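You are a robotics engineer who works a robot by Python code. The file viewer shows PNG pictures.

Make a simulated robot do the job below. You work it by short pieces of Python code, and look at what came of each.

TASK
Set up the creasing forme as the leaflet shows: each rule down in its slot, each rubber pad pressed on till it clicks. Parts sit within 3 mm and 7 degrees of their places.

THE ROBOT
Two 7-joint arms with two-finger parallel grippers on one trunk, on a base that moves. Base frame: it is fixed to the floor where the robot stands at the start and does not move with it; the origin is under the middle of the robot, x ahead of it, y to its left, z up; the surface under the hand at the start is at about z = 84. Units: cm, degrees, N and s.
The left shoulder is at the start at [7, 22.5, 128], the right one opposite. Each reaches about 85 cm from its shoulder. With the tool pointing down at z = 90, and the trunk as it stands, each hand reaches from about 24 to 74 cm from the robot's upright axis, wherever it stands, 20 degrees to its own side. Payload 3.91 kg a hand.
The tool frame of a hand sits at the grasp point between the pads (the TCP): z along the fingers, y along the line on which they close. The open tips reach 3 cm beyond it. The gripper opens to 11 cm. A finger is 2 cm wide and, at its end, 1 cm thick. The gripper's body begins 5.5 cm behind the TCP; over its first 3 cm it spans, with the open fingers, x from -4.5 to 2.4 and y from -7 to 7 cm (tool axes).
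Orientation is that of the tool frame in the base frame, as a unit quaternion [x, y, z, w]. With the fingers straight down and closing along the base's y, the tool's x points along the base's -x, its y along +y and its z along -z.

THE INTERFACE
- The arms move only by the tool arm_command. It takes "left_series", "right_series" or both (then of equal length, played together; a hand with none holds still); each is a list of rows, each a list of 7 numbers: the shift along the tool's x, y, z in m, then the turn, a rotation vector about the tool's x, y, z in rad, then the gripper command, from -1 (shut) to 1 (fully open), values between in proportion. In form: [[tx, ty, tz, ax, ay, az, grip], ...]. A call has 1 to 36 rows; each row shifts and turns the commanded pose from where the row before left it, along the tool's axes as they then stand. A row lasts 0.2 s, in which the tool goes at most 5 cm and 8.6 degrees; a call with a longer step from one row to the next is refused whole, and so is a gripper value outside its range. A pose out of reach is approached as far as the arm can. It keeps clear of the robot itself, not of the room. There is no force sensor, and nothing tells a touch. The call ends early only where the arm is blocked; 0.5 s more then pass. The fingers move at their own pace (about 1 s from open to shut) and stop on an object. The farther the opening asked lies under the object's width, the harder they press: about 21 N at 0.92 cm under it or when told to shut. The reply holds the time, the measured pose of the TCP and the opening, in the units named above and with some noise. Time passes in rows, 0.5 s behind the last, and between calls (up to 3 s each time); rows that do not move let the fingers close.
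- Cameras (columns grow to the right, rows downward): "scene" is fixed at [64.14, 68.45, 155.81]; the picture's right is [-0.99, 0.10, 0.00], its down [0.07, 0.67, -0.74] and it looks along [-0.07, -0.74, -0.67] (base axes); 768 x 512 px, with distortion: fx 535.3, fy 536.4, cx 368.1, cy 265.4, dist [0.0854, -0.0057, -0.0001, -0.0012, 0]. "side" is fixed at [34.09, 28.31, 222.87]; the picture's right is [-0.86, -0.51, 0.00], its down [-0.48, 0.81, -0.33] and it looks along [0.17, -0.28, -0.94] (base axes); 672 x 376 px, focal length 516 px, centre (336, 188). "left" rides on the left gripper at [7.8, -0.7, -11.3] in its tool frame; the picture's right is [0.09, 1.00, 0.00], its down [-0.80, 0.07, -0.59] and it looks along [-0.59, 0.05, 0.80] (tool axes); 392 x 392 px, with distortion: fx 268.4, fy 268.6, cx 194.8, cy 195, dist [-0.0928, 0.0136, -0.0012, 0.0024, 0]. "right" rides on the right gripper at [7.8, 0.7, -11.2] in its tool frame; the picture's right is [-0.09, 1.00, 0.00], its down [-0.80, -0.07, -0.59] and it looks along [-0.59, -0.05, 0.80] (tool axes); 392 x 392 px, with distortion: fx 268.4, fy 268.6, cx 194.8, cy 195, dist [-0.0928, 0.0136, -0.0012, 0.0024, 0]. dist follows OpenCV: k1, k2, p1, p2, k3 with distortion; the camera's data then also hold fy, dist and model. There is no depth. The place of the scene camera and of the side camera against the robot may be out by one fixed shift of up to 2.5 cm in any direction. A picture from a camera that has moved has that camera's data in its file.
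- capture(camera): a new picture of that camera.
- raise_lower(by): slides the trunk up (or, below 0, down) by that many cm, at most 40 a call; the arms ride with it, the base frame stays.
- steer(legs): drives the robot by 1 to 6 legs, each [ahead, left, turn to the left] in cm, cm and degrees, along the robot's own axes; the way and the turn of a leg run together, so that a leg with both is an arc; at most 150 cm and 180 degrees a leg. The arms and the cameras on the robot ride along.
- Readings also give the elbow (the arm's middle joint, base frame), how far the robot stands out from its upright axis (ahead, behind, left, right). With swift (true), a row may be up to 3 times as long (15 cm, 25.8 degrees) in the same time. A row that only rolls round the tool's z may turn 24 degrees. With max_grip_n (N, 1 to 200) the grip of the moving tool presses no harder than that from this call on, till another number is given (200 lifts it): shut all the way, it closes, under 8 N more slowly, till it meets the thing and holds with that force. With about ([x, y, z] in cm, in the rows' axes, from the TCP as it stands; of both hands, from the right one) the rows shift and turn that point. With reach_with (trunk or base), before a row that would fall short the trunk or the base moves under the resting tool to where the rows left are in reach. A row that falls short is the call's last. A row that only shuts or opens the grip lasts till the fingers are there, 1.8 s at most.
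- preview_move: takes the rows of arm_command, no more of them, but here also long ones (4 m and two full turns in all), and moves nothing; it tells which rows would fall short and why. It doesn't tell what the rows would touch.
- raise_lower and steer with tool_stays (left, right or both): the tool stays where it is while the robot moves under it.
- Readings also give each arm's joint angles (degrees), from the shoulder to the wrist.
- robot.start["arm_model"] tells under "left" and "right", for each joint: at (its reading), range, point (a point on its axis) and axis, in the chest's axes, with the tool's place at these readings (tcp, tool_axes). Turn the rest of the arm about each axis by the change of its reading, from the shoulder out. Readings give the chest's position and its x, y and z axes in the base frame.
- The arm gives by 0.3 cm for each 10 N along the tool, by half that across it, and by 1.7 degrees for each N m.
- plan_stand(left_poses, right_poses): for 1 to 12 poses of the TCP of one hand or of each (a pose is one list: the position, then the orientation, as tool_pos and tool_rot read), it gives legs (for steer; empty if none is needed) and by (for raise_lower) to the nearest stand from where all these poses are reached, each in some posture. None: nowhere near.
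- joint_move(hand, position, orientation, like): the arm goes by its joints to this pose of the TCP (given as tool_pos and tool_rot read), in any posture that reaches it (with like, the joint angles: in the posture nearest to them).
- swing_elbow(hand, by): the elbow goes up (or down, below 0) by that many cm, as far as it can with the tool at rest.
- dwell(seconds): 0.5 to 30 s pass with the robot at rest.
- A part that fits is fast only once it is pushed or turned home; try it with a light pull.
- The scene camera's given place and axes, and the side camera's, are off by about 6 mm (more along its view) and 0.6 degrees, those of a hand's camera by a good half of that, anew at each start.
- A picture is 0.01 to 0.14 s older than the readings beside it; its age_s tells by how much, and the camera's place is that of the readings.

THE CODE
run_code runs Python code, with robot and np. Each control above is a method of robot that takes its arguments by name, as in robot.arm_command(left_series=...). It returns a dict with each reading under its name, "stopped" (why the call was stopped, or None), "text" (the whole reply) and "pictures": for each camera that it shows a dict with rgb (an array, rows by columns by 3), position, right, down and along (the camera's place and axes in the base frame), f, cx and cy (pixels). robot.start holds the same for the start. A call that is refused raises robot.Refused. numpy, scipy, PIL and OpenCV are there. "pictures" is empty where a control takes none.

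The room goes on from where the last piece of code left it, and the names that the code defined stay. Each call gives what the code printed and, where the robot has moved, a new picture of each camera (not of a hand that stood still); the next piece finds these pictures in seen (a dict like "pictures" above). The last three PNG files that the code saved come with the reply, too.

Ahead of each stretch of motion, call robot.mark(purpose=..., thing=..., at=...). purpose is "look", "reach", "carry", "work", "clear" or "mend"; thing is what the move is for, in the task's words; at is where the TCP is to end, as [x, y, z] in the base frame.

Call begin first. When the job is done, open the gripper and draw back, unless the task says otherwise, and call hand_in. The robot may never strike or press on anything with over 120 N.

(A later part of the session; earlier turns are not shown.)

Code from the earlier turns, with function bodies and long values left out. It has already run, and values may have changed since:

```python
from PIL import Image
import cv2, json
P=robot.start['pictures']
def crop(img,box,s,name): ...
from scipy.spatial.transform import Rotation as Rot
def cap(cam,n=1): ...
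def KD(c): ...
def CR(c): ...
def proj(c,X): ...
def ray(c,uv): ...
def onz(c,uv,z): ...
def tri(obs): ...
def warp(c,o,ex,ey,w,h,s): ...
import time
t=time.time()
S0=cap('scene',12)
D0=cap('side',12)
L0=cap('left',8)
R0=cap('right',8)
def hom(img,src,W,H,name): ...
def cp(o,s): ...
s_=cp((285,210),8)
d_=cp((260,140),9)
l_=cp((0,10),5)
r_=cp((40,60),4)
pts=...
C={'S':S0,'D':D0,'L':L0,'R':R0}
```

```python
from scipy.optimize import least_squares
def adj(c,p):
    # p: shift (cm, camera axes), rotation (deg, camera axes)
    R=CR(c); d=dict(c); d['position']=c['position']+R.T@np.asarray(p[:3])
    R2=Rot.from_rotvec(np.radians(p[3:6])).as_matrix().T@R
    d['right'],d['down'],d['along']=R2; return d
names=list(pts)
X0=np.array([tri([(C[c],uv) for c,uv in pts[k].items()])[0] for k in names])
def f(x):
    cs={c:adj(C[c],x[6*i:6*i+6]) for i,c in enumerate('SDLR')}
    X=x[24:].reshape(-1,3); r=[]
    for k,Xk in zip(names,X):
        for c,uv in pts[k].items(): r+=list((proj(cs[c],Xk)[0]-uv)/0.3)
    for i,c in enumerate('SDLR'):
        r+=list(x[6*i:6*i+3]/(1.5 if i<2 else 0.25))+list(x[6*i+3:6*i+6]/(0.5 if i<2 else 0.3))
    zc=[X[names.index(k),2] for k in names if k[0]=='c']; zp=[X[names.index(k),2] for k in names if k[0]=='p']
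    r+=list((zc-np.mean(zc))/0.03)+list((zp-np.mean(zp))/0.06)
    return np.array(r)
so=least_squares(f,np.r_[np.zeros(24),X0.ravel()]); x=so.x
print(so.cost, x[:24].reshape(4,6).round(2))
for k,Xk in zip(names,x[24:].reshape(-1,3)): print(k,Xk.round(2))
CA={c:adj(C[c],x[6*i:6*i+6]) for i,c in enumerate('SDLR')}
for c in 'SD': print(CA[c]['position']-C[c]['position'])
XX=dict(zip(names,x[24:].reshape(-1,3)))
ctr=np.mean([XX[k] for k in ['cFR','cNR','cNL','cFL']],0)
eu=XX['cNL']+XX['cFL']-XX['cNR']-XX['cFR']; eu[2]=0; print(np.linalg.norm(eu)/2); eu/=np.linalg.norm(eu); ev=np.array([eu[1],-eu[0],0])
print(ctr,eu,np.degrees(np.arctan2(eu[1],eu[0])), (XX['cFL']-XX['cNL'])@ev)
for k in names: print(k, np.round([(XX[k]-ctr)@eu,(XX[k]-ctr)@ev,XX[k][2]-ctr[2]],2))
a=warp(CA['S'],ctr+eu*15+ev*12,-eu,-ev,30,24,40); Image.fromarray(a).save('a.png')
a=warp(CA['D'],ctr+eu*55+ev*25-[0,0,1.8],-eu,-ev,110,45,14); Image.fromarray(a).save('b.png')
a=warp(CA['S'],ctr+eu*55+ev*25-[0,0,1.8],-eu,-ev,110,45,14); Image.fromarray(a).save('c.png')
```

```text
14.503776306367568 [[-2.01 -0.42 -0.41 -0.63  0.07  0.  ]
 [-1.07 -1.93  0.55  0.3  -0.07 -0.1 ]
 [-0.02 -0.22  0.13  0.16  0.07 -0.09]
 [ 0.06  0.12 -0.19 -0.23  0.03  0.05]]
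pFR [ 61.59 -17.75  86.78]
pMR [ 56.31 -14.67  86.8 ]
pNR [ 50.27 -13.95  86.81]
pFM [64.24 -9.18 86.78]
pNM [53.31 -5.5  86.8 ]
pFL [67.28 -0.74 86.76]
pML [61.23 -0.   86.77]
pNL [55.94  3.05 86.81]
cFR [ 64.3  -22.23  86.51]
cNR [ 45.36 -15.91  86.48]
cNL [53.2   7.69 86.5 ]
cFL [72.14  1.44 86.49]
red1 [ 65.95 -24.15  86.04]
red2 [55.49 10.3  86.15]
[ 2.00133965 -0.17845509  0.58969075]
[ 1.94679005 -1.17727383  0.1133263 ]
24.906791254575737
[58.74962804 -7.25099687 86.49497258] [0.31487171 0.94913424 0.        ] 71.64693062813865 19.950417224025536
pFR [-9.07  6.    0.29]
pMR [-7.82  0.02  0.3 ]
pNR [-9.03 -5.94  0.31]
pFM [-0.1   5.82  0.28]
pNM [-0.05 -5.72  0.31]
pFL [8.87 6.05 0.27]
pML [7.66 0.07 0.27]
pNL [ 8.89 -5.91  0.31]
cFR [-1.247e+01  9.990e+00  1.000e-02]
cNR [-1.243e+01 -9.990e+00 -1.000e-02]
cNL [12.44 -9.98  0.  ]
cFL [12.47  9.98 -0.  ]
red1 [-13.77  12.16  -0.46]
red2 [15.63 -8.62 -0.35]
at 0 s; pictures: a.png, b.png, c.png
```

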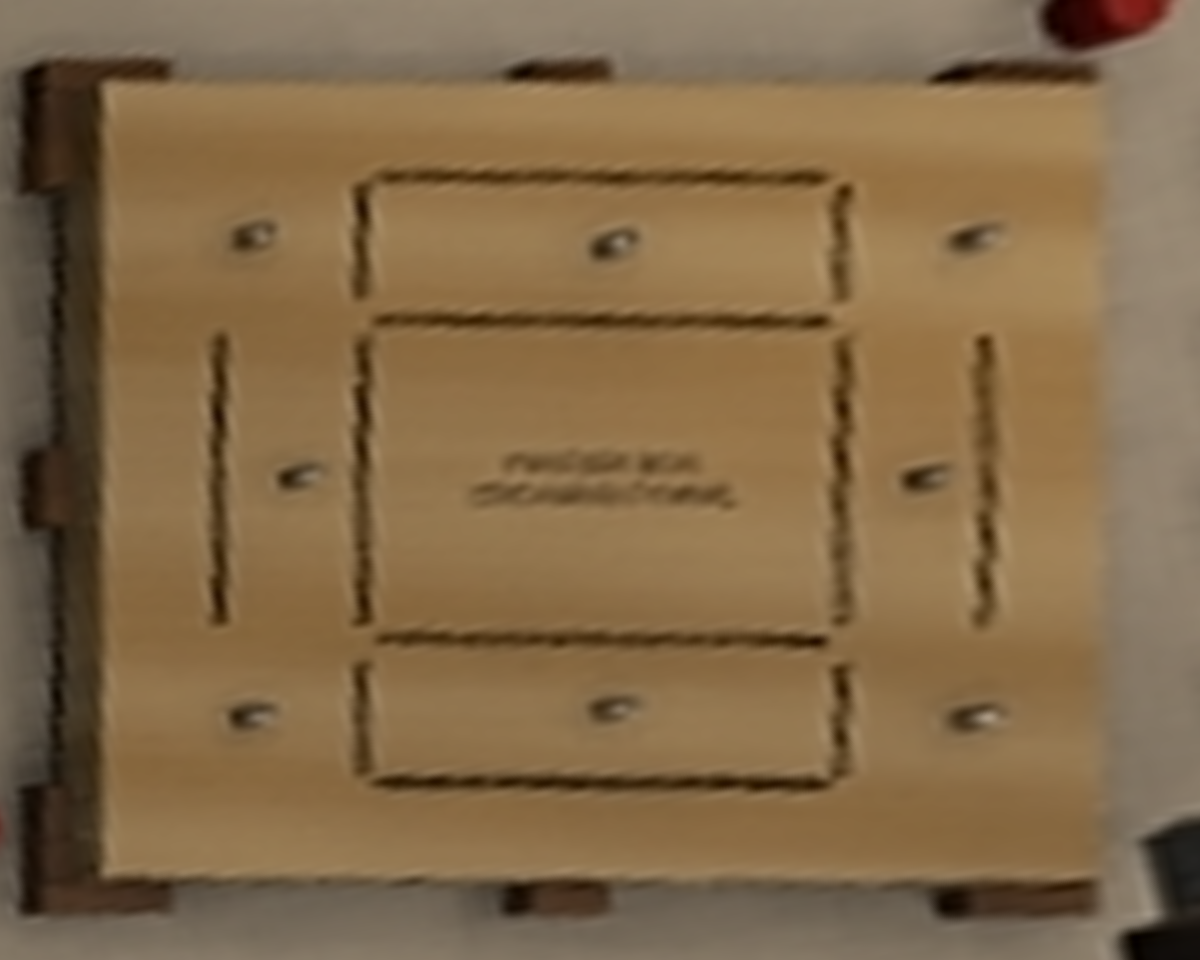

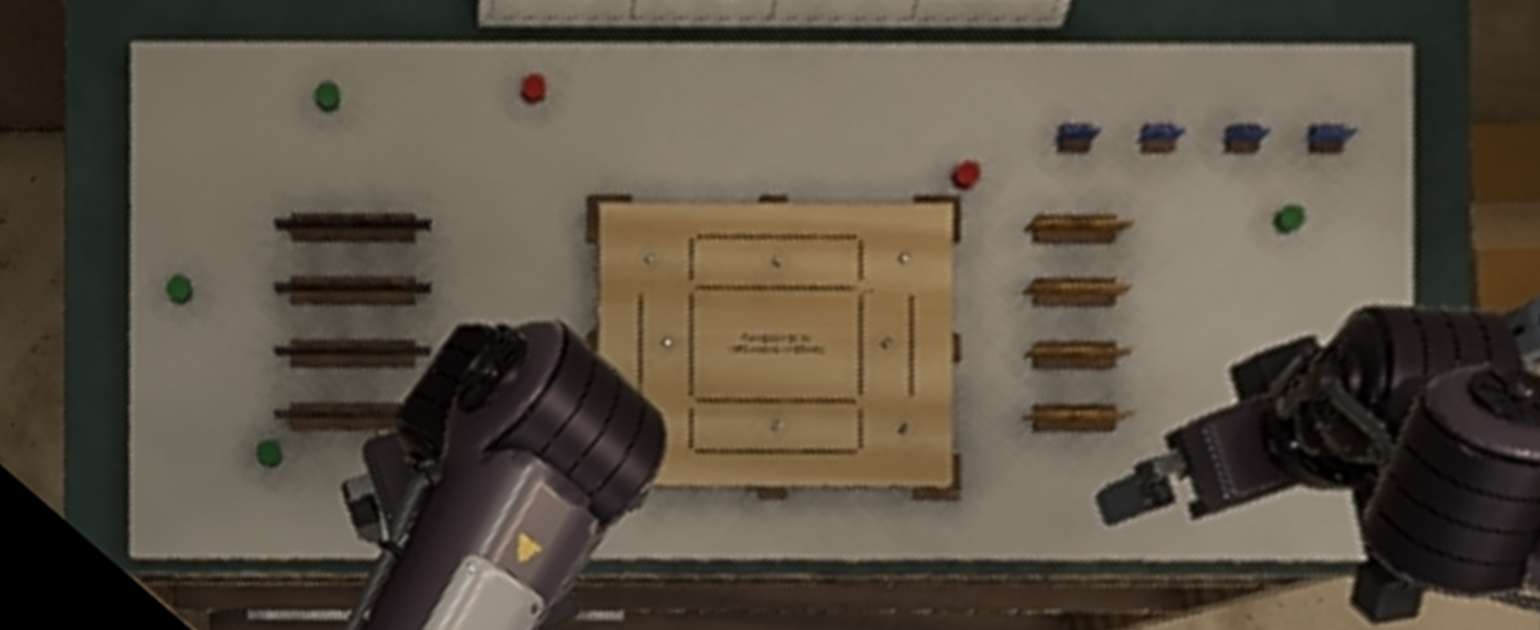

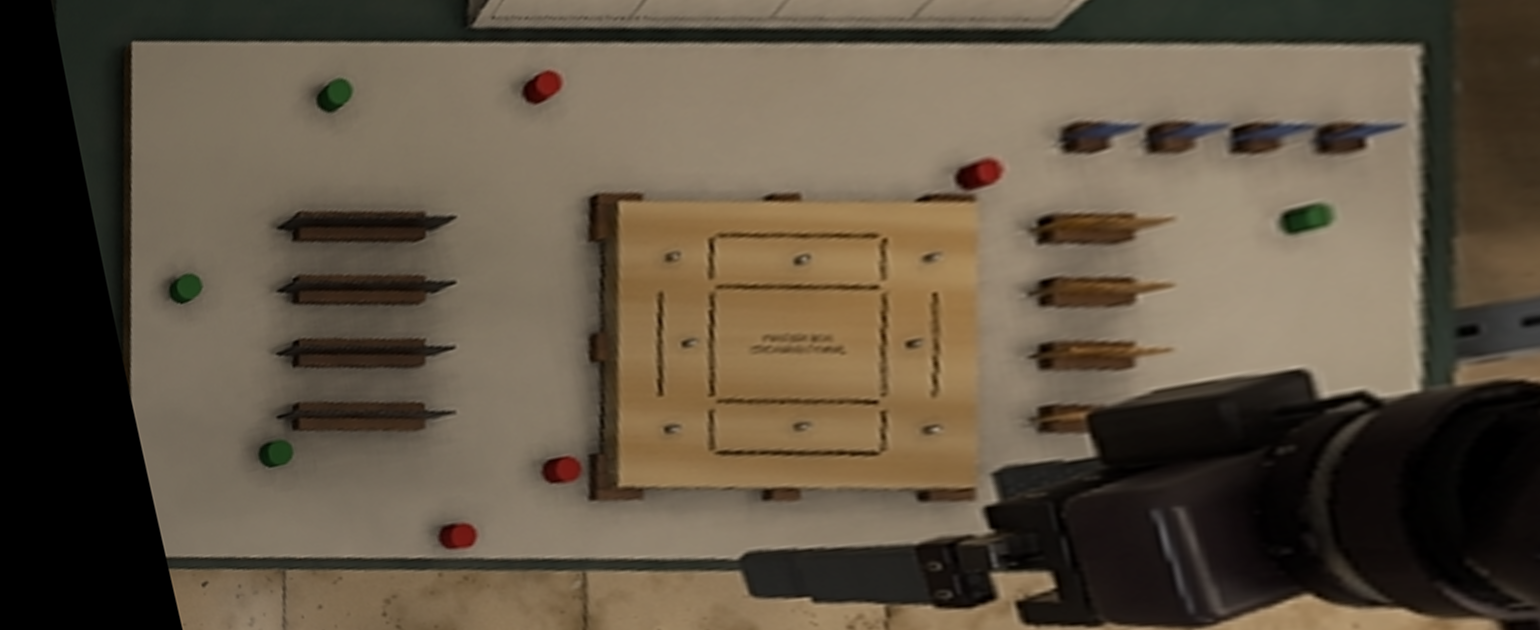

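```python
def cropb(img,box,s,name,g=1.0,interp=Image.BICUBIC):
    a=(255*np.clip(img/255.*g,0,1)**0.75).astype(np.uint8)
    im=Image.fromarray(a).crop(box); im=im.resize((int(im.width*s),int(im.height*s)),interp); im.save(name)
cropb(S0['rgb'],(245,345,380,455),10,'a.png',1.3)
cropb(S0['rgb'],(310,140,420,230),12,'b.png',1.3)
cropb(R0['rgb'],(105,95,205,215),11,'c.png',1.1)
```

```text
at 0 s; pictures: a.png, b.png, c.png
```

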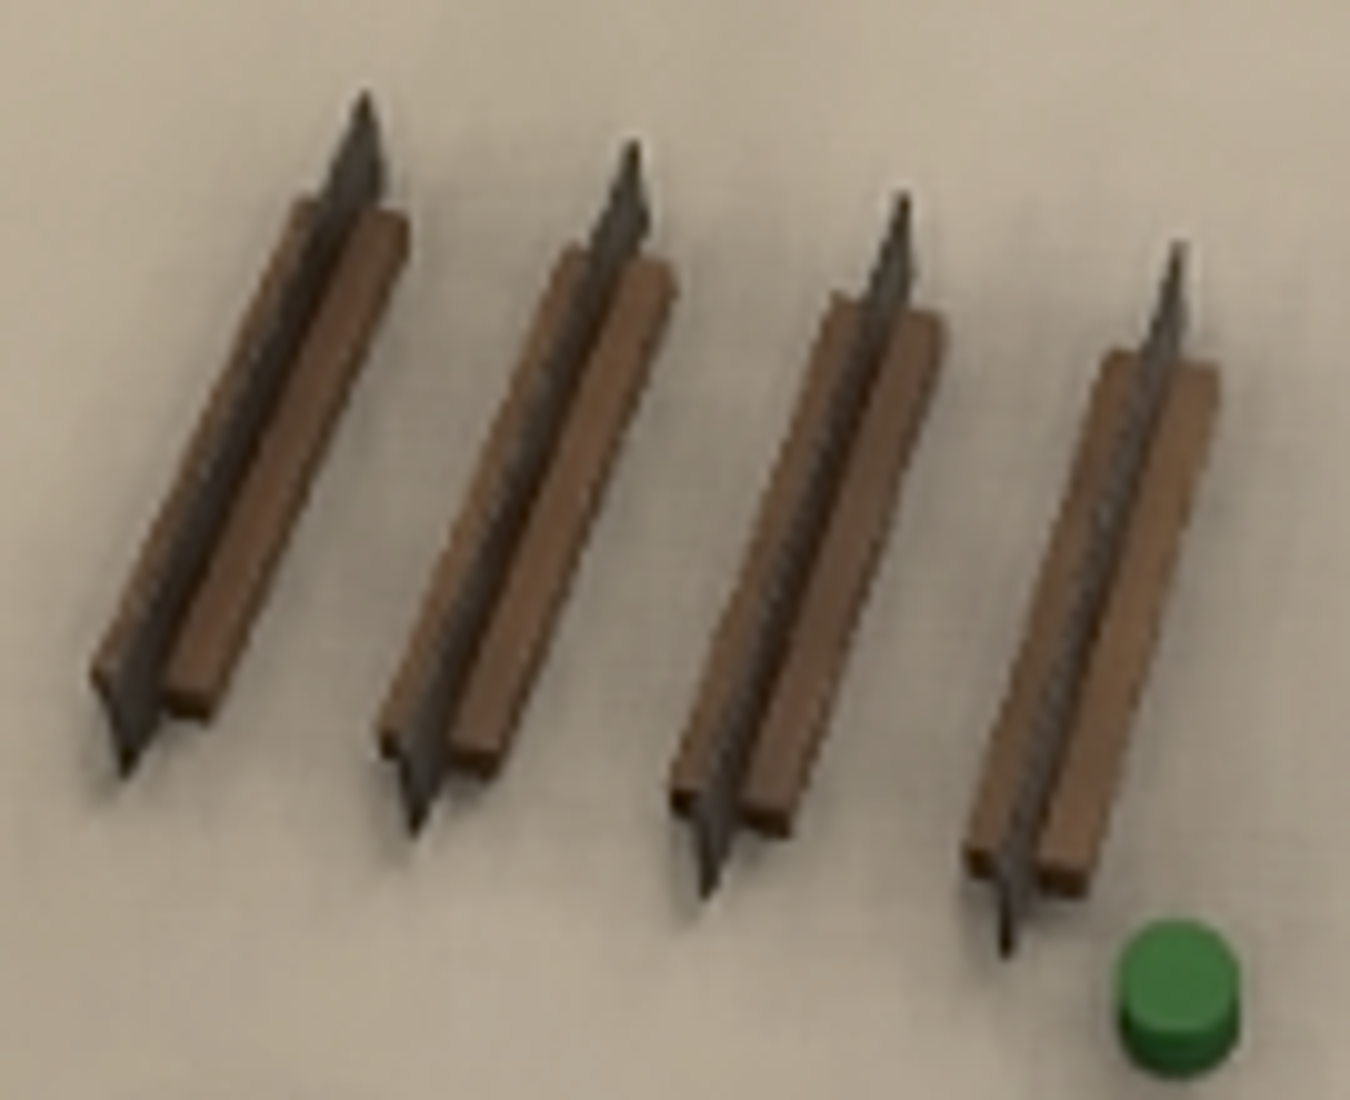

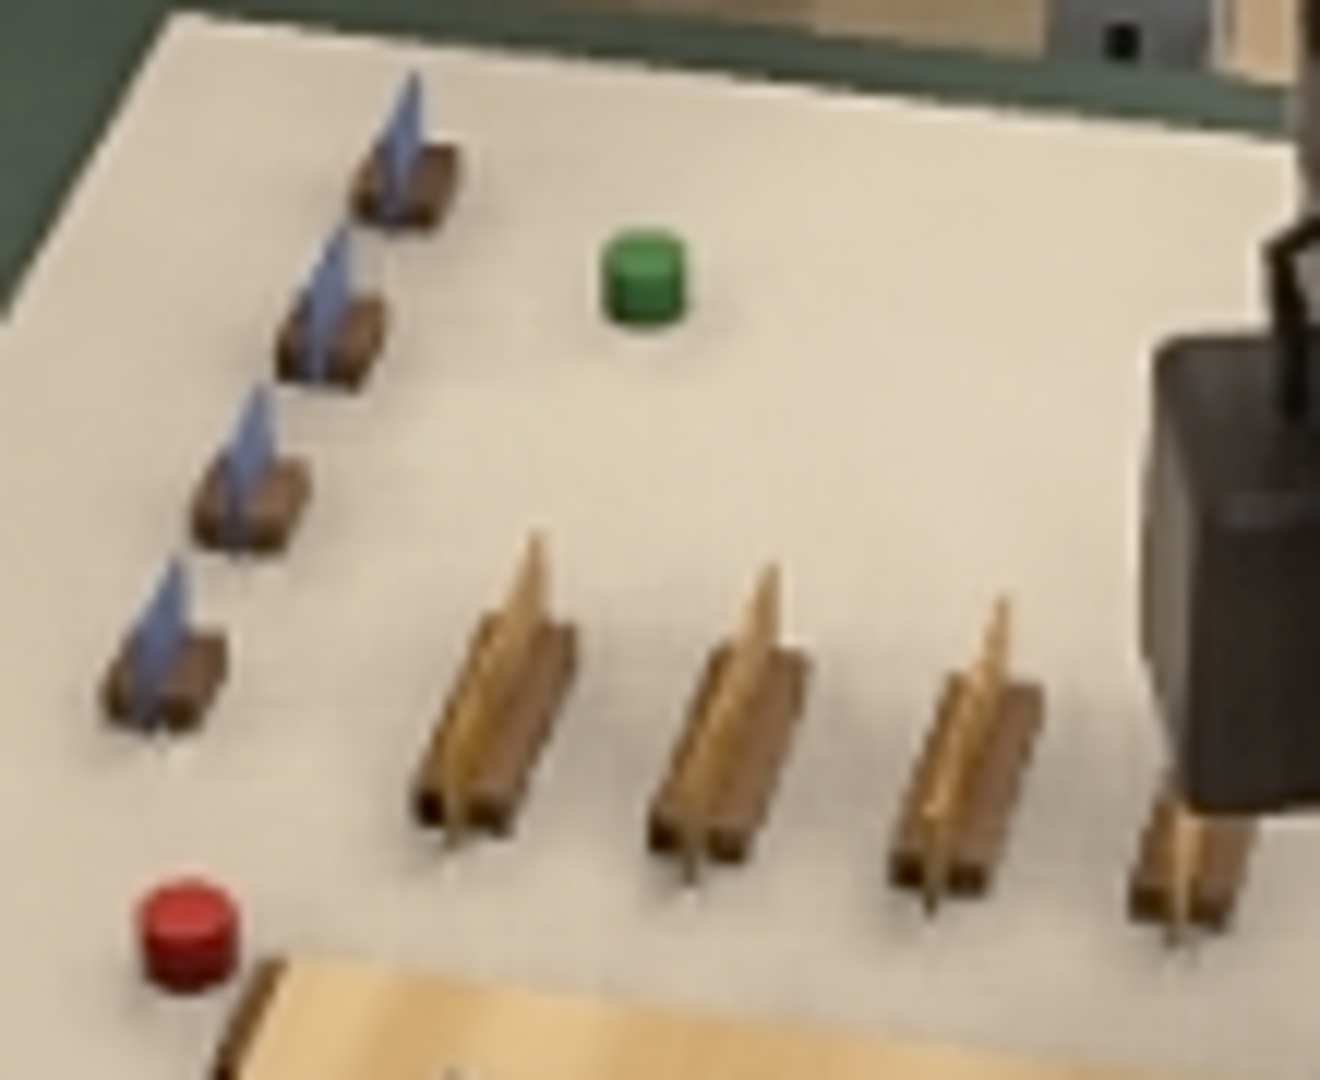

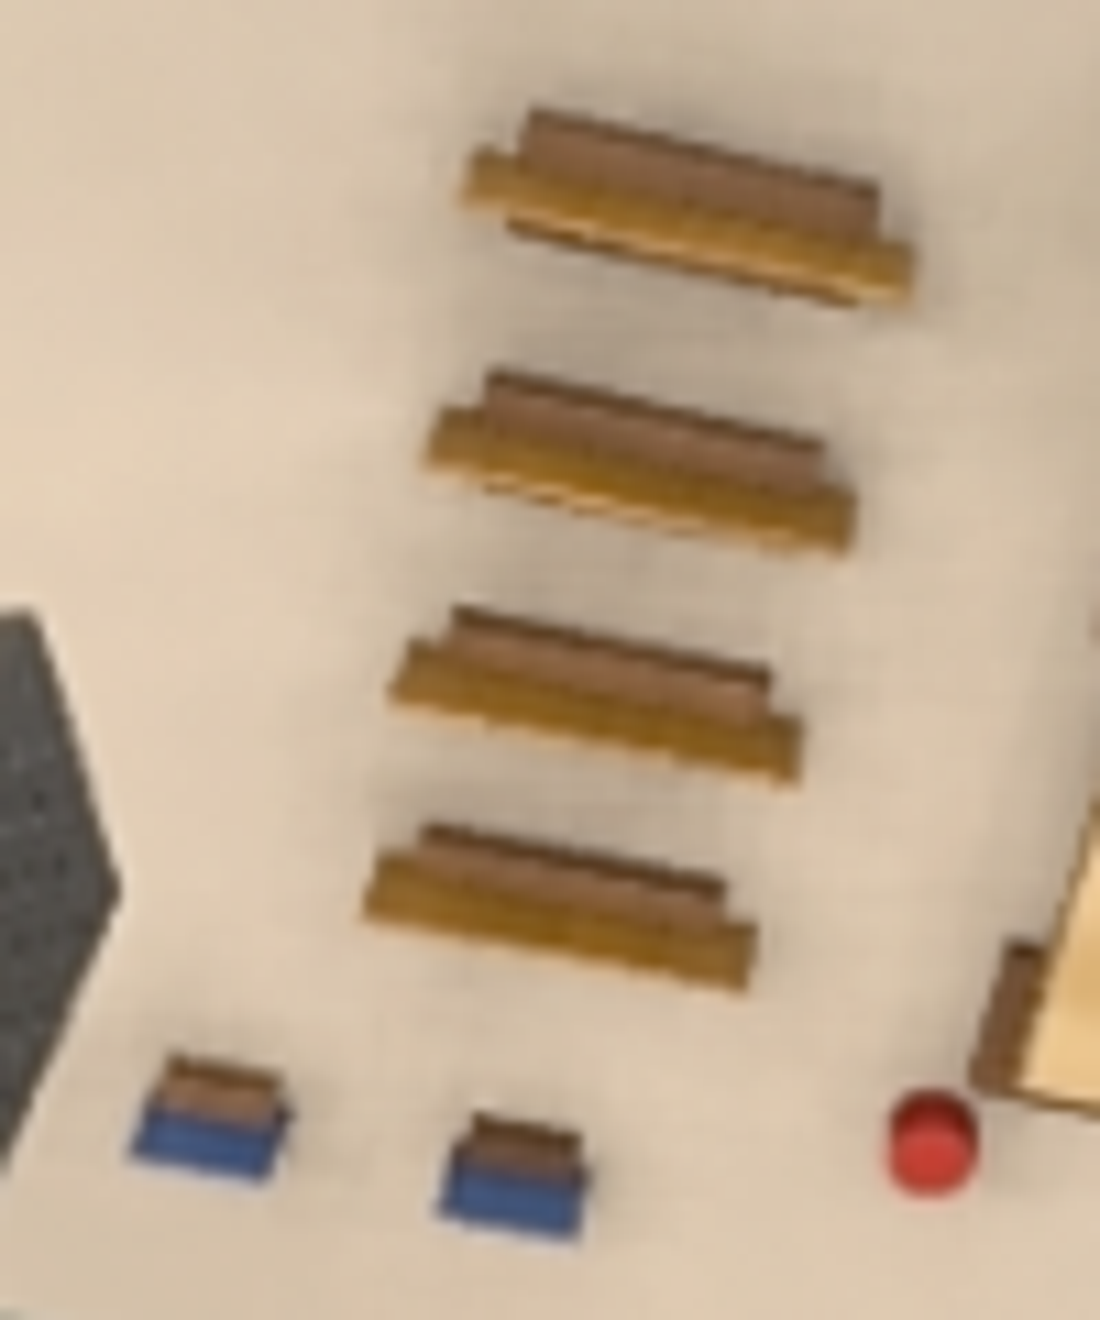

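```python
def tob(X): X=np.asarray(X); return np.stack([(X-ctr)@eu,(X-ctr)@ev,X[...,2]-ctr[2]],-1)
sa=cp((245,345),10); sb=cp((310,140),12); rc=cp((105,95),11)
T={
'blk4 topR':{'S':sa(365,88),'L':l_(783,957)},
'blk3 topR':{'S':sa(633,138),'L':l_(826,862)},
'blk2 topR':{'S':sa(903,188),'L':l_(873,757)},
'blk1 topR':{'S':sa(1180,238),'L':l_(923,641)},
'blk4 botL':{'S':sa(122,782),'L':l_(1050,1012)},
'blk3 botL':{'S':sa(414,840),'L':l_(1103,928)},
'blk2 botL':{'S':sa(706,902),'L':l_(1160,838)},
'blk1 botL':{'S':sa(1006,962),'L':l_(1226,735)},
'br4 topR':{'S':sb(537,525),'R':rc(358,915)},
'br3 topR':{'S':sb(772,558),'R':rc(385,697)},
'br2 topR':{'S':sb(1004,590),'R':rc(420,463)},
'br4 botL':{'S':sb(449,850),'R':rc(757,925)},
'br3 botL':{'S':sb(688,885),'R':rc(804,718)},
'br2 botL':{'S':sb(930,918),'R':rc(858,492)},
'bl1 topR':{'S':sb(180,552),'R':rc(436,1217)},
'bl2 topR':{'S':sb(262,378),'R':rc(129,1160)},
'red1 top':{'S':sb(188,912),'R':rc(930,1158)},
'grn top':{'S':sa(1178,975),'L':l_(1279,690)},
}
for k,v in T.items():
    X,res=tri([(CA[c],uv) for c,uv in v.items()]); print(k,X.round(2),tob(X).round(2),res)
cropb(D0['rgb'],(335,80,420,200),11,'a.png',1.3)
cropb(D0['rgb'],(185,190,285,335),9,'b.png',1.3)
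cropb(L0['rgb'],(145,120,275,230),10,'c.png',1.3)
```

```text
blk4 topR [74.56 13.07 87.35] [24.27  8.6   0.86] [array([0., 0.]), array([-0.,  0.])]
blk3 topR [70.28 14.53 87.34] [24.31  4.09  0.85] [array([0.1, 0.1]), array([-0.1,  0.1])]
blk2 topR [66.04 15.96 87.32] [24.32 -0.39  0.83] [array([0.2, 0.2]), array([-0.1,  0.2])]
blk1 topR [61.78 17.33 87.31] [24.29 -4.86  0.82] [array([0.1, 0. ]), array([-0. ,  0.1])]
blk4 botL [78.21 23.49 84.85] [35.31  8.79 -1.65] [array([-0.5, -0.5]), array([ 0.3, -0.4])]
blk3 botL [73.89 24.97 84.9 ] [35.35  4.22 -1.6 ] [array([-0.4, -0.3]), array([ 0.3, -0.3])]
blk2 botL [69.66 26.44 84.93] [35.42 -0.25 -1.57] [array([-0.5, -0.4]), array([ 0.3, -0.4])]
blk1 botL [65.32 27.95 85.02] [35.48 -4.85 -1.48] [array([-0.1, -0. ]), array([ 0. , -0.1])]
br4 topR [ 58.8  -33.67  87.45] [-25.06   8.37   0.95] [array([0.4, 0.3]), array([-0.2,  0.5])]
br3 topR [ 54.51 -32.26  87.41] [-25.07   3.85   0.92] [array([0.2, 0.2]), array([-0.1,  0.3])]
br2 topR [ 50.34 -30.79  87.44] [-24.99  -0.57   0.94] [array([0.1, 0.1]), array([-0.1,  0.2])]
br4 botL [ 61.09 -26.95  85.08] [-17.96   8.42  -1.41] [array([0.1, 0.1]), array([-0.1,  0.1])]
br3 botL [ 56.82 -25.52  85.05] [-17.95   3.92  -1.44] [array([0.1, 0. ]), array([-0. ,  0.1])]
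br2 botL [ 52.55 -24.05  85.09] [-17.9   -0.59  -1.4 ] [array([0., 0.]), array([-0.,  0.])]
bl1 topR [ 65.62 -33.62  87.4 ] [-22.86  14.83   0.9 ] [array([0.1, 0.1]), array([-0. ,  0.1])]
bl2 topR [ 63.75 -39.19  87.48] [-28.74  14.8    0.99] [array([0.2, 0.2]), array([-0.1,  0.3])]
red1 top [ 65.97 -24.17  86.16] [-13.79  12.18  -0.34] [array([-0., -0.]), array([ 0., -0.])]
grn top [62.92 29.06 86.19] [35.78 -7.47 -0.31] [array([-0., -0.]), array([ 0., -0.])]
at 0 s; pictures: a.png, b.png, c.png
```

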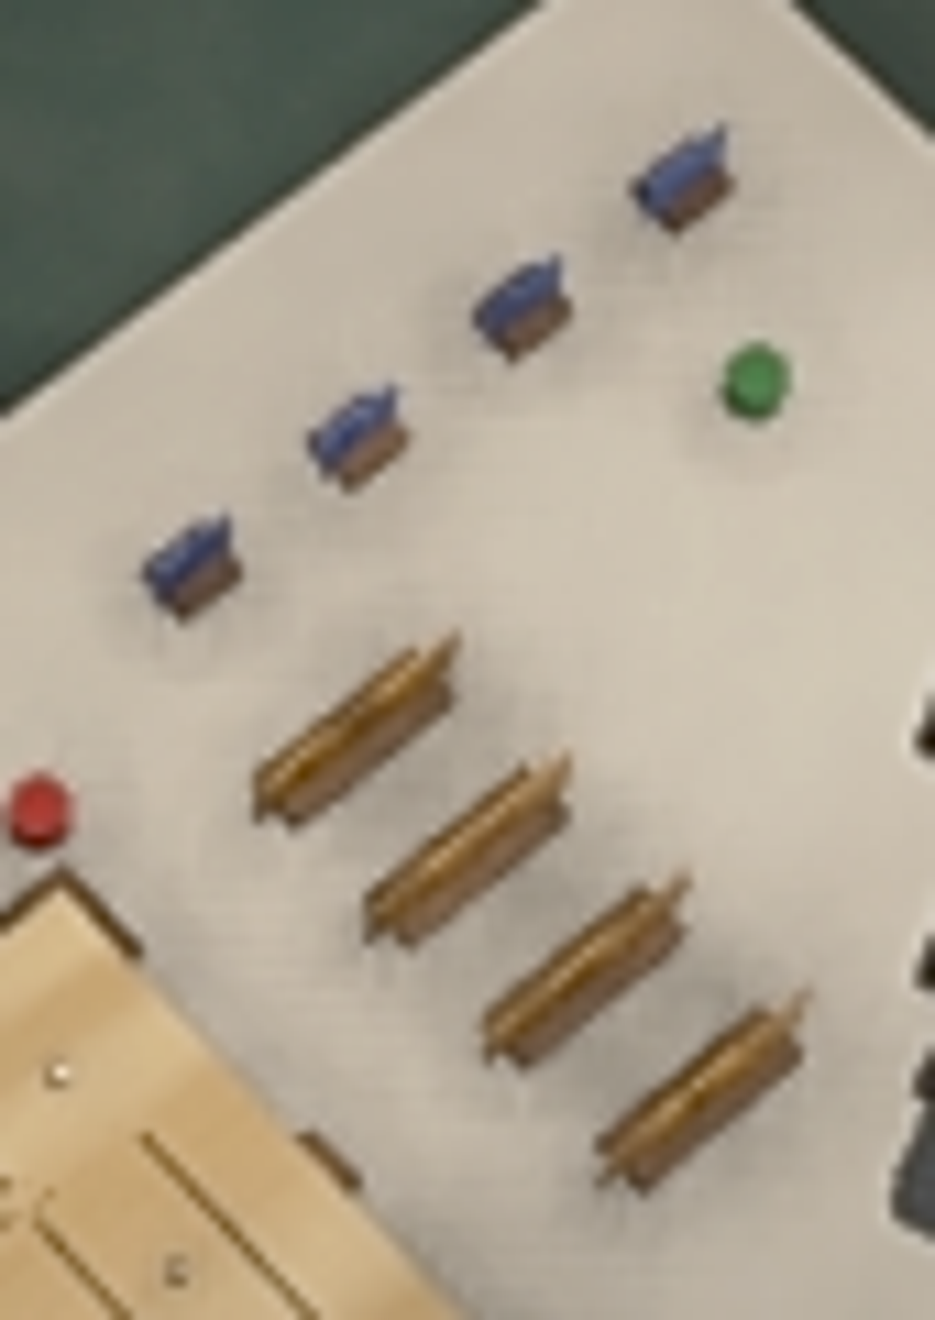

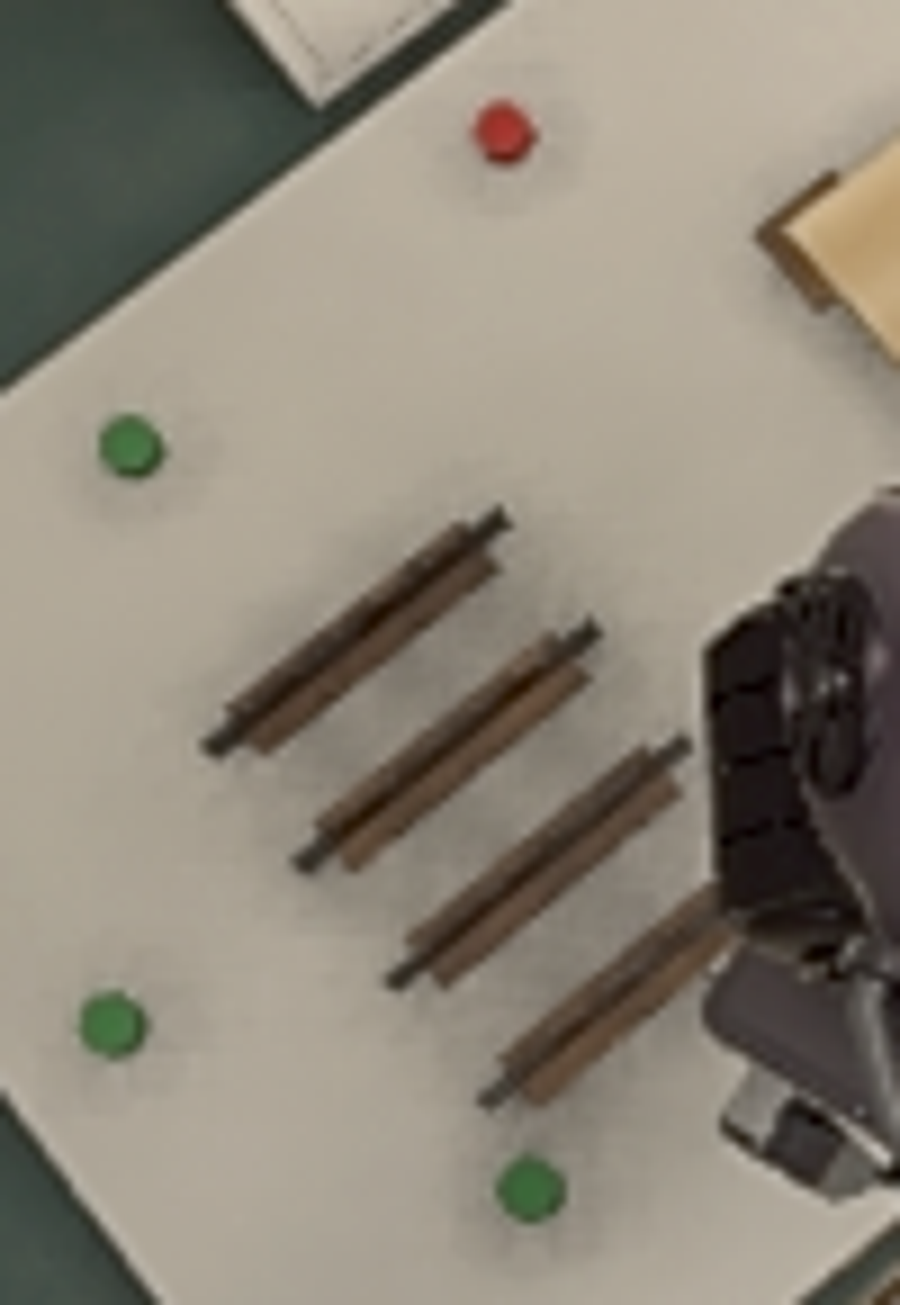

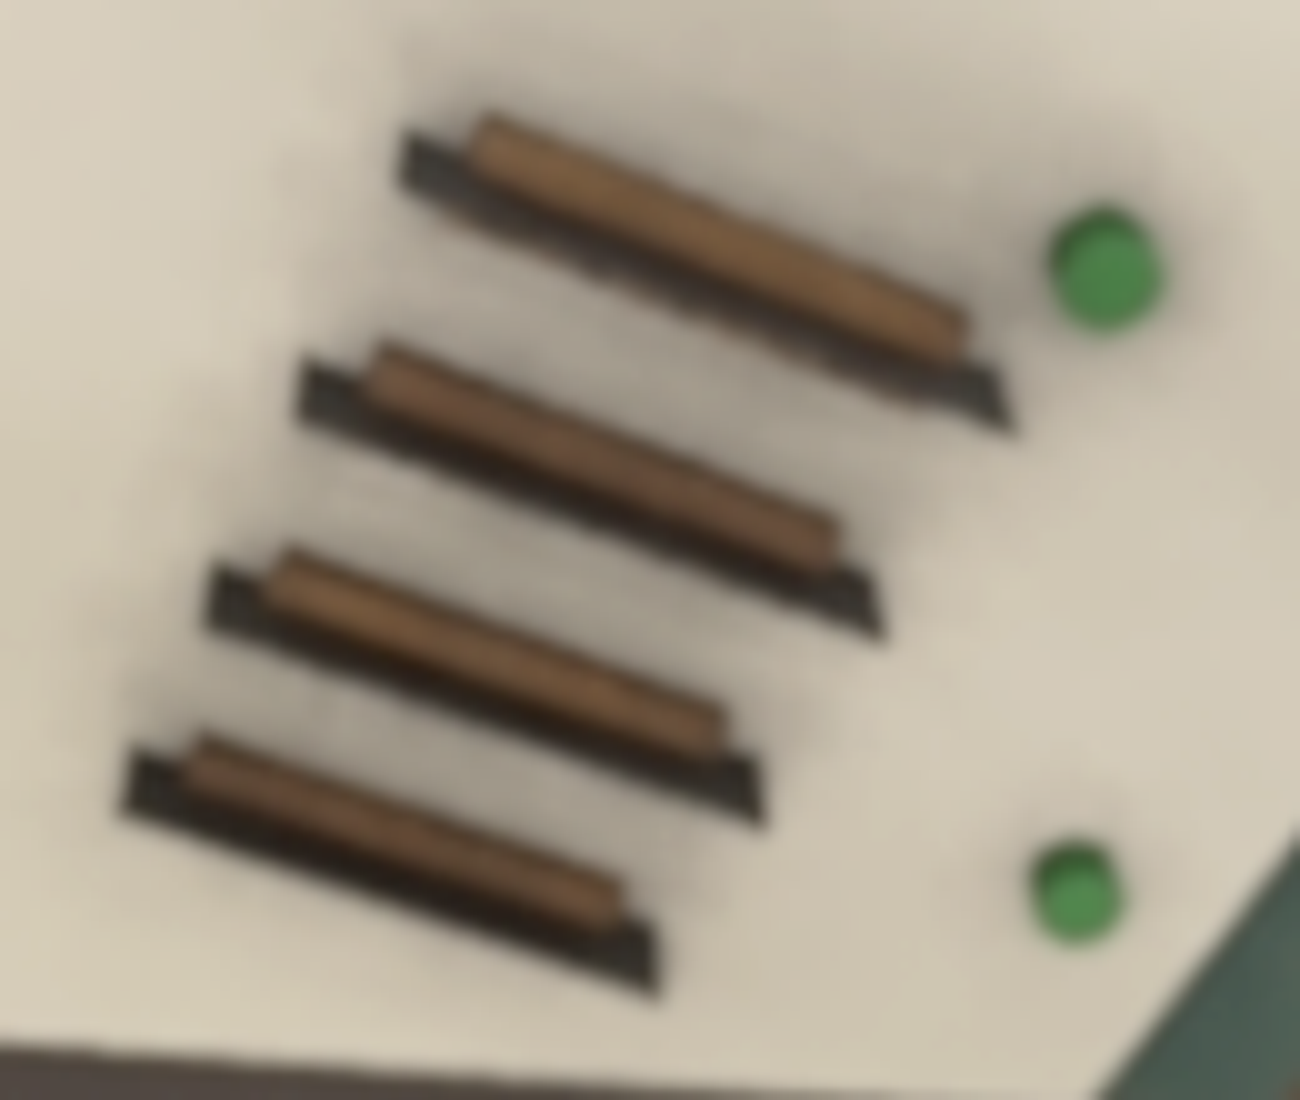

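```python
cropb(S0['rgb'],(400,330,768,512),4,'a.png',1.6)
cropb(D0['rgb'],(220,150,560,376),4.5,'b.png',1.8)
cropb(L0['rgb'],(60,0,392,200),4,'c.png',1.5)
print(tob(np.array([0,0,0.])))
```

```text
[-11.61642659 -58.04441734 -86.49497258]
at 0 s; pictures: a.png, b.png, c.png
```

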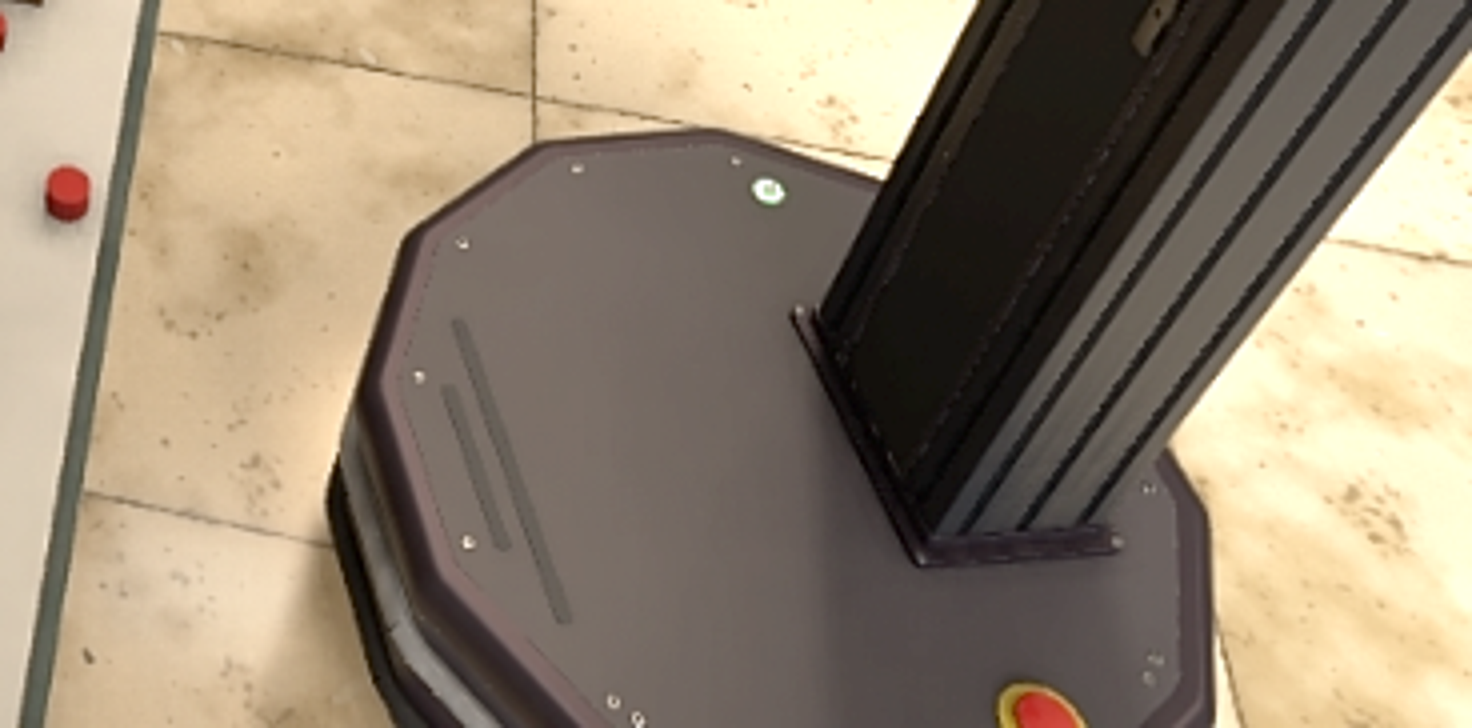

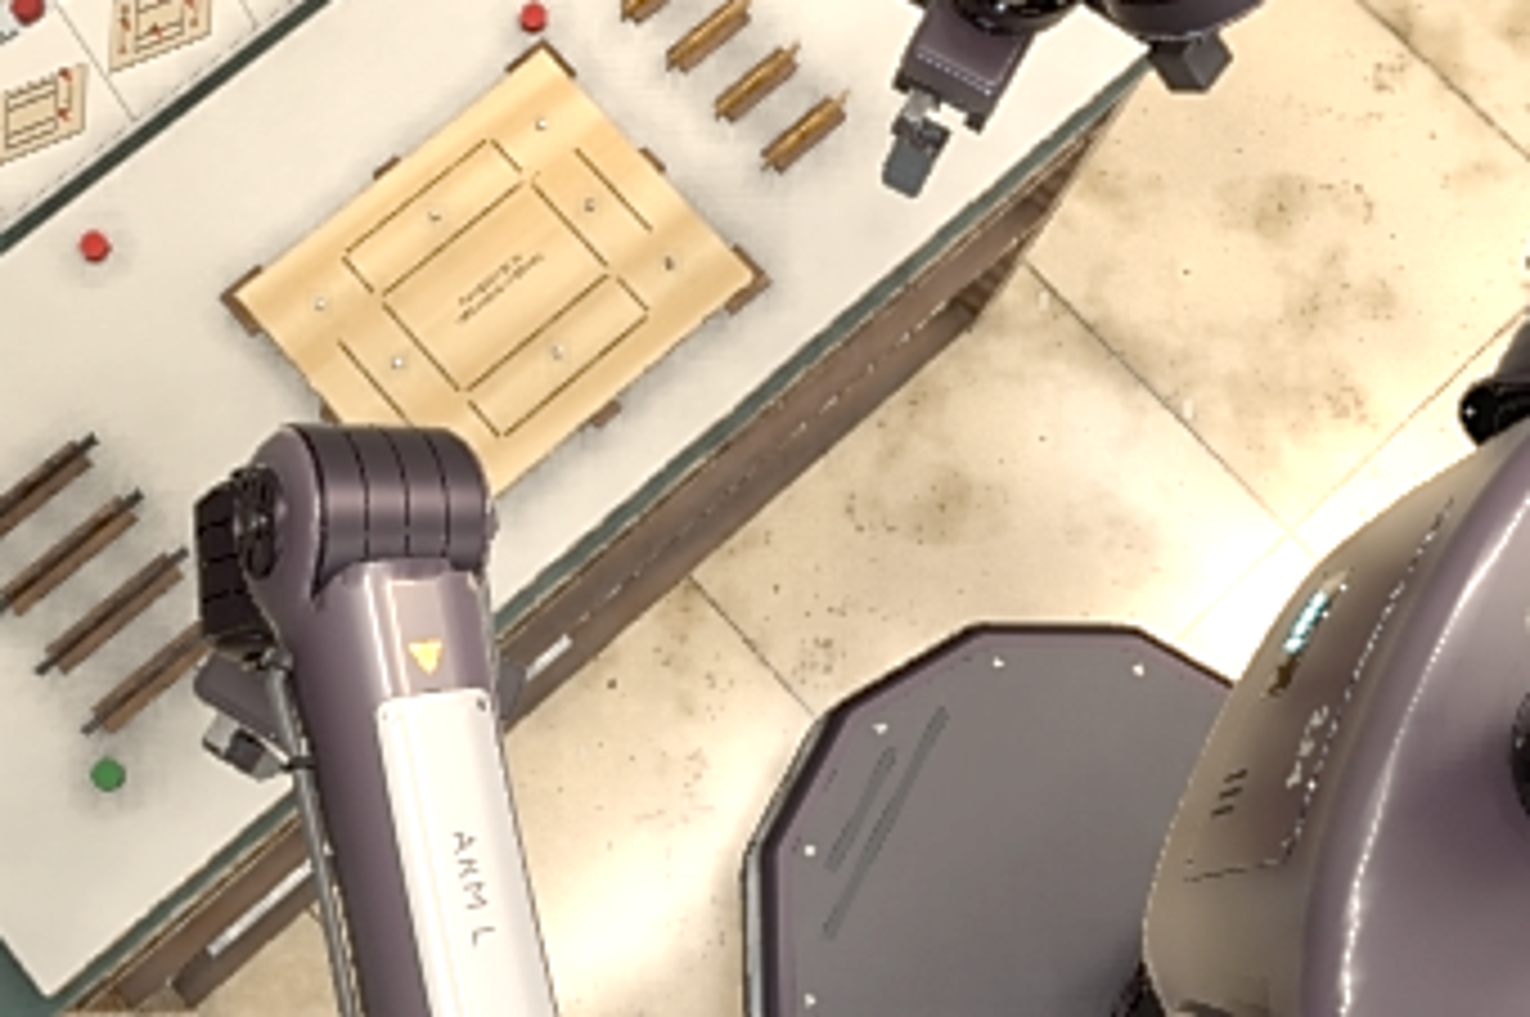

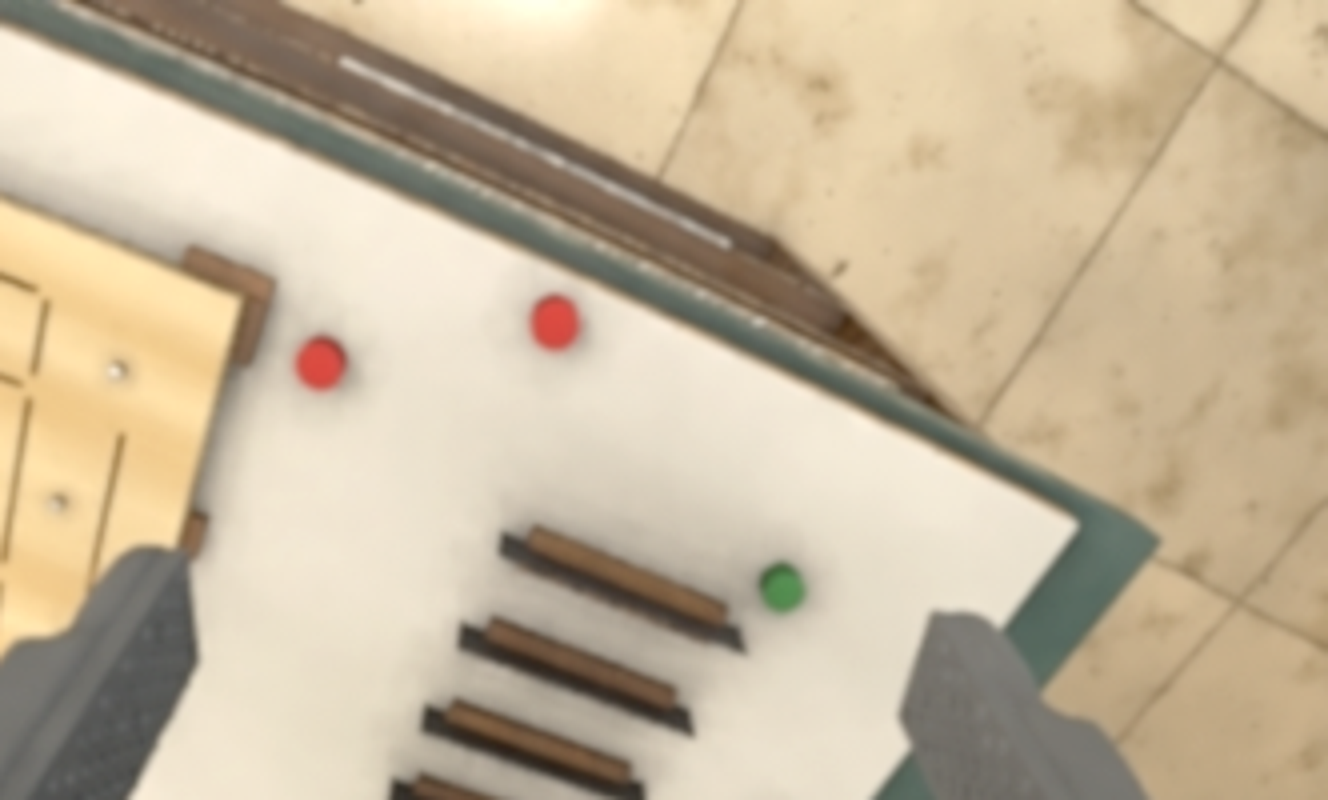

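```python
s2=cp((400,330),4); d2=cp((220,150),4.5); l2=cp((60,0),4)
for k,v in {'screw1':{'S':s2(419,376),'D':d2(881,728)},'screw2':{'S':s2(468,542),'D':d2(811,850)},
  'handleR':{'L':l2(343,62),'D':d2(570,640)},'handleL':{'L':l2(730,243),'D':d2(212,950)},
  'leafTL':{'S':[71,202.5],'D':[161,124]},'leafTR':{'S':[201.5,81],'D':[293.5,30]},'leafBR':{'S':[287.5,197.5],'D':[332,115.5]},'leafBL':{'S':[208,336],'D':[220.5,201.5]}}.items():
    X,res=tri([(CA[c],np.array(uv)) for c,uv in v.items()]); print(k,X.round(1),tob(X).round(1),res)
for z in (5,10,15,20): print(z,onz(CA['S'],s2(326,500),z).round(1))
print(tob(onz(CA['D'],d2(690,578),0)),tob(onz(CA['D'],d2(690,578),10)))
AM=robot.start['arm_model']
def fk(hand,q):
    m=AM[hand]; R=np.eye(3); t=np.zeros(3); pts=[]
    for i in range(7):
        a=np.array(m['axis'][i]); a/=np.linalg.norm(a); p=np.array(m['point'][i])
        pts.append(R@p+t)
        Ri=Rot.from_rotvec(a*np.radians(q[i]-m['at'][i])).as_matrix()
        t=t+R@(p-Ri@p); R=R@Ri
    return R@np.array(m['tcp'])+t, R@np.array(m['tool_axes']).T, np.array(pts)
def Rdown(yaw):
    # yaw 0 = start orientation
    return Rot.from_euler('z',yaw,degrees=True).as_matrix()@np.diag([-1.,1,-1])
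def ik(hand,p,R,q0,w=0.01):
    rg=np.array(AM[hand]['range'],float)
    def f(q):
        pp,RR,_=fk(hand,q); return np.r_[pp-p,np.degrees(Rot.from_matrix(R.T@RR).as_rotvec()),w*(q-q0)]
    so=least_squares(f,np.clip(q0,rg[:,0]+1.01,rg[:,1]-1.01),bounds=(rg[:,0]+1,rg[:,1]-1)); return so.x,np.abs(so.fun[:6]).max()
def follow(hand,q,p0,y0,p1,y1,n=8):
    for s in np.linspace(0,1,n+1)[1:]:
        q,e=ik(hand,np.array(p0)*(1-s)+np.array(p1)*s,Rdown(y0*(1-s)+y1*s),q)
    return q,e
for trunk in (128,122):
  print('trunk',trunk)
  for hand,seq in {'left':[(29.8,8.7,-90),(0,7.6,-90),(29.8,-4.8,-90),(0,-7.6,-90),(31.8,17.6,-90),(42.5,3.8,-90),(22.6,-13.5,-90),(9,-6,-180),(9,6,-180),(9,6,0)],
                 'right':[(-21.5,8.4,90),(9.6,0,0),(9.6,0,180),(-21.5,-5,90),(-9.6,0,0),(-9.6,0,180),(-39.5,14.8,90),(6,-6,0),(6,-6,180),(6,6,180)]}.items():
    for u,v,y in seq:
        q=np.array(AM[hand]['at']); p=np.array([48+v,u,90-trunk])
        q,e=follow(hand,q,AM[hand]['tcp'],0,p,y); print(hand,u,v,y,q.round(0),round(e,2),fk(hand,q)[2][3].round(0))
```

```text
screw1 [21.6 -6.1 26.3] [-10.6 -35.6 -60.2] [array([0., 0.]), array([-0., -0.])]
screw2 [21.9  5.4 26.3] [  0.5 -38.9 -60.2] [array([0., 0.]), array([-0., -0.])]
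handleR [49.2 -3.3 -5.4] [  0.7 -10.3 -91.9] [array([-0.,  0.]), array([0. , 0.1])]
handleL [61.4 37.7  9.4] [ 43.5 -11.6 -77.1] [array([-0.1,  0.4]), array([0.3, 0.3])]
leafTL [102.    0.2 109.5] [20.7 38.7 23. ] [array([0.5, 0.1]), array([-0.2, -0.1])]
leafTR [ 88.6 -39.3 109.7] [-21.   38.4  23.2] [array([-0.3, -0.1]), array([0.2, 0.2])]
leafBR [ 74.2 -34.4  84.2] [-20.9  23.2  -2.3] [array([0.1, 0. ]), array([-0., -0.])]
leafBL [87.6  4.9 83.6] [20.7 23.5 -2.9] [array([0.3, 0.1]), array([-0.1, -0.1])]
5 [[24.2 -8.9  5. ]]
10 [[25.6 -6.3 10. ]]
15 [[27.  -3.8 15. ]]
20 [[28.4 -1.3 20. ]]
[[-11.27949408 -13.93409594 -86.49497258]] [[ -9.63082225 -14.76150749 -76.49497258]]
trunk 128
left 29.8 8.7 -90 [ 104.   29. -145.   72.  -46.   25.   47.] 0.0 [33. 36.  5.]
left 0 7.6 -90 [  98.   -8. -137.   60.  -50.   29.   75.] 0.01 [36. 17.  3.]
left 29.8 -4.8 -90 [ 111.   50. -143.  105.  -52.    4.   51.] 0.0 [26. 45.  6.]
left 0 -7.6 -90 [ 102.    4. -126.   98.  -54.    7.   92.] 0.0 [36. 23.  5.]
left 31.8 17.6 -90 [  86.   12. -146.   25.  -53.   47.   32.] 0.08 [36. 27. -4.]
left 42.5 3.8 -90 [ 106.   47. -146.   75.  -50.   21.   30.] 0.0 [27. 44.  5.]
left 22.6 -13.5 -90 [ 108.   49. -139.  124.  -54.   -8.   67.] 0.0 [27. 44.  5.]
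left 9 -6 -180 [ 111.   12. -141.  105.  -41.    9.   -2.] 0.0 [35. 27.  9.]
left 9 6 -180 [ 106.    3. -146.   78.  -38.   26.  -11.] 0.0 [36. 23.  7.]
left 9 6 0 [  94.   13. -122.   72.  -61.   13.  152.] 0.0 [36. 28.  1.]
right -21.5 8.4 90 [-65. 146.  36.  94. -47.  18.  57.] 4.93 [ 30. -38.   9.]
right 9.6 0 0 [-65. 146.  56. 118. -55.   9. 171.] 19.41 [ 30. -38.  10.]
right 9.6 0 180 [-65. 146.  56. 118. -55.   9.  -8.] 19.33 [ 30. -38.  10.]
right -21.5 -5 90 [-65. 146.  32. 110. -43.   7.  68.] 0.67 [ 30. -38.   9.]
right -9.6 0 0 [-65. 146.  45. 111. -51.   9. 162.] 6.82 [ 30. -38.  10.]
right -9.6 0 180 [-65. 146.  45. 111. -51.   9. -18.] 6.83 [ 30. -38.  10.]
right -39.5 14.8 90 [-65. 146.  18.  74. -35.  33.  44.] 6.22 [ 30. -39.   9.]
right 6 -6 0 [-65. 146.  53. 120. -54.   7. 171.] 16.67 [ 30. -38.  10.]
right 6 -6 180 [-65. 146.  55. 123. -55.   6.  -5.] 16.06 [ 30. -38.  10.]
right 6 6 180 [-65. 146.  54. 112. -55.  10. -15.] 17.63 [ 30. -38.  10.]
trunk 122
left 29.8 8.7 -90 [ 111.   31. -143.   76.  -53.   27.   46.] 0.0 [32. 37.  8.]
left 0 7.6 -90 [ 105.   -5. -133.   65.  -54.   32.   75.] 0.0 [36. 18.  7.]
left 29.8 -4.8 -90 [ 119.   54. -140.  110.  -61.    8.   51.] 0.0 [24. 46.  8.]
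left 0 -7.6 -90 [ 108.    7. -121.  103.  -58.   12.   94.] 0.0 [35. 25.  9.]
left 31.8 17.6 -90 [  96.   15. -146.   36.  -57.   46.   32.] 0.03 [36. 29.  2.]
left 42.5 3.8 -90 [ 115.   49. -146.   79.  -57.   23.   28.] 0.0 [26. 44.  7.]
left 22.6 -13.5 -90 [ 117.   54. -134.  129.  -63.   -1.   69.] 0.0 [24. 46.  7.]
left 9 -6 -180 [ 118.   16. -136.  110.  -46.   14.   -2.] 0.0 [33. 29. 13.]
left 9 6 -180 [ 116.    4. -146.   83.  -38.   31.   -9.] 0.0 [34. 24. 12.]
left 9 6 0 [ 101.   15. -120.   77.  -66.   16.  153.] 0.0 [36. 29.  5.]
right -21.5 8.4 90 [-65. 146.  43.  91. -56.  20.  55.] 3.37 [ 30. -38.  10.]
right 9.6 0 0 [-65. 146.  62. 116. -61.  12. 171.] 18.45 [ 30. -38.  10.]
right 9.6 0 180 [-65. 146.  63. 117. -61.  12.  -8.] 18.23 [ 30. -38.  10.]
right -21.5 -5 90 [-56. 146.  33. 113. -47.  13.  70.] 0.0 [ 29. -38.  13.]
right -9.6 0 0 [-65. 146.  53. 110. -59.  12. 162.] 5.26 [ 30. -38.  10.]
right -9.6 0 180 [-65. 146.  53. 110. -59.  12. -18.] 5.26 [ 30. -38.  10.]
right -39.5 14.8 90 [-65. 146.  25.  68. -46.  36.  38.] 4.39 [ 30. -39.   9.]
right 6 -6 0 [-65. 146.  61. 119. -61.  11. 171.] 15.56 [ 30. -38.  10.]
right 6 -6 180 [-65. 146.  62. 123. -61.  10.  -3.] 14.78 [ 30. -38.  10.]
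right 6 6 180 [-65. 146.  60. 111. -61.  13. -14.] 16.58 [ 30. -38.  10.]
at 0 s; pictures: none, as the robot has not moved
```

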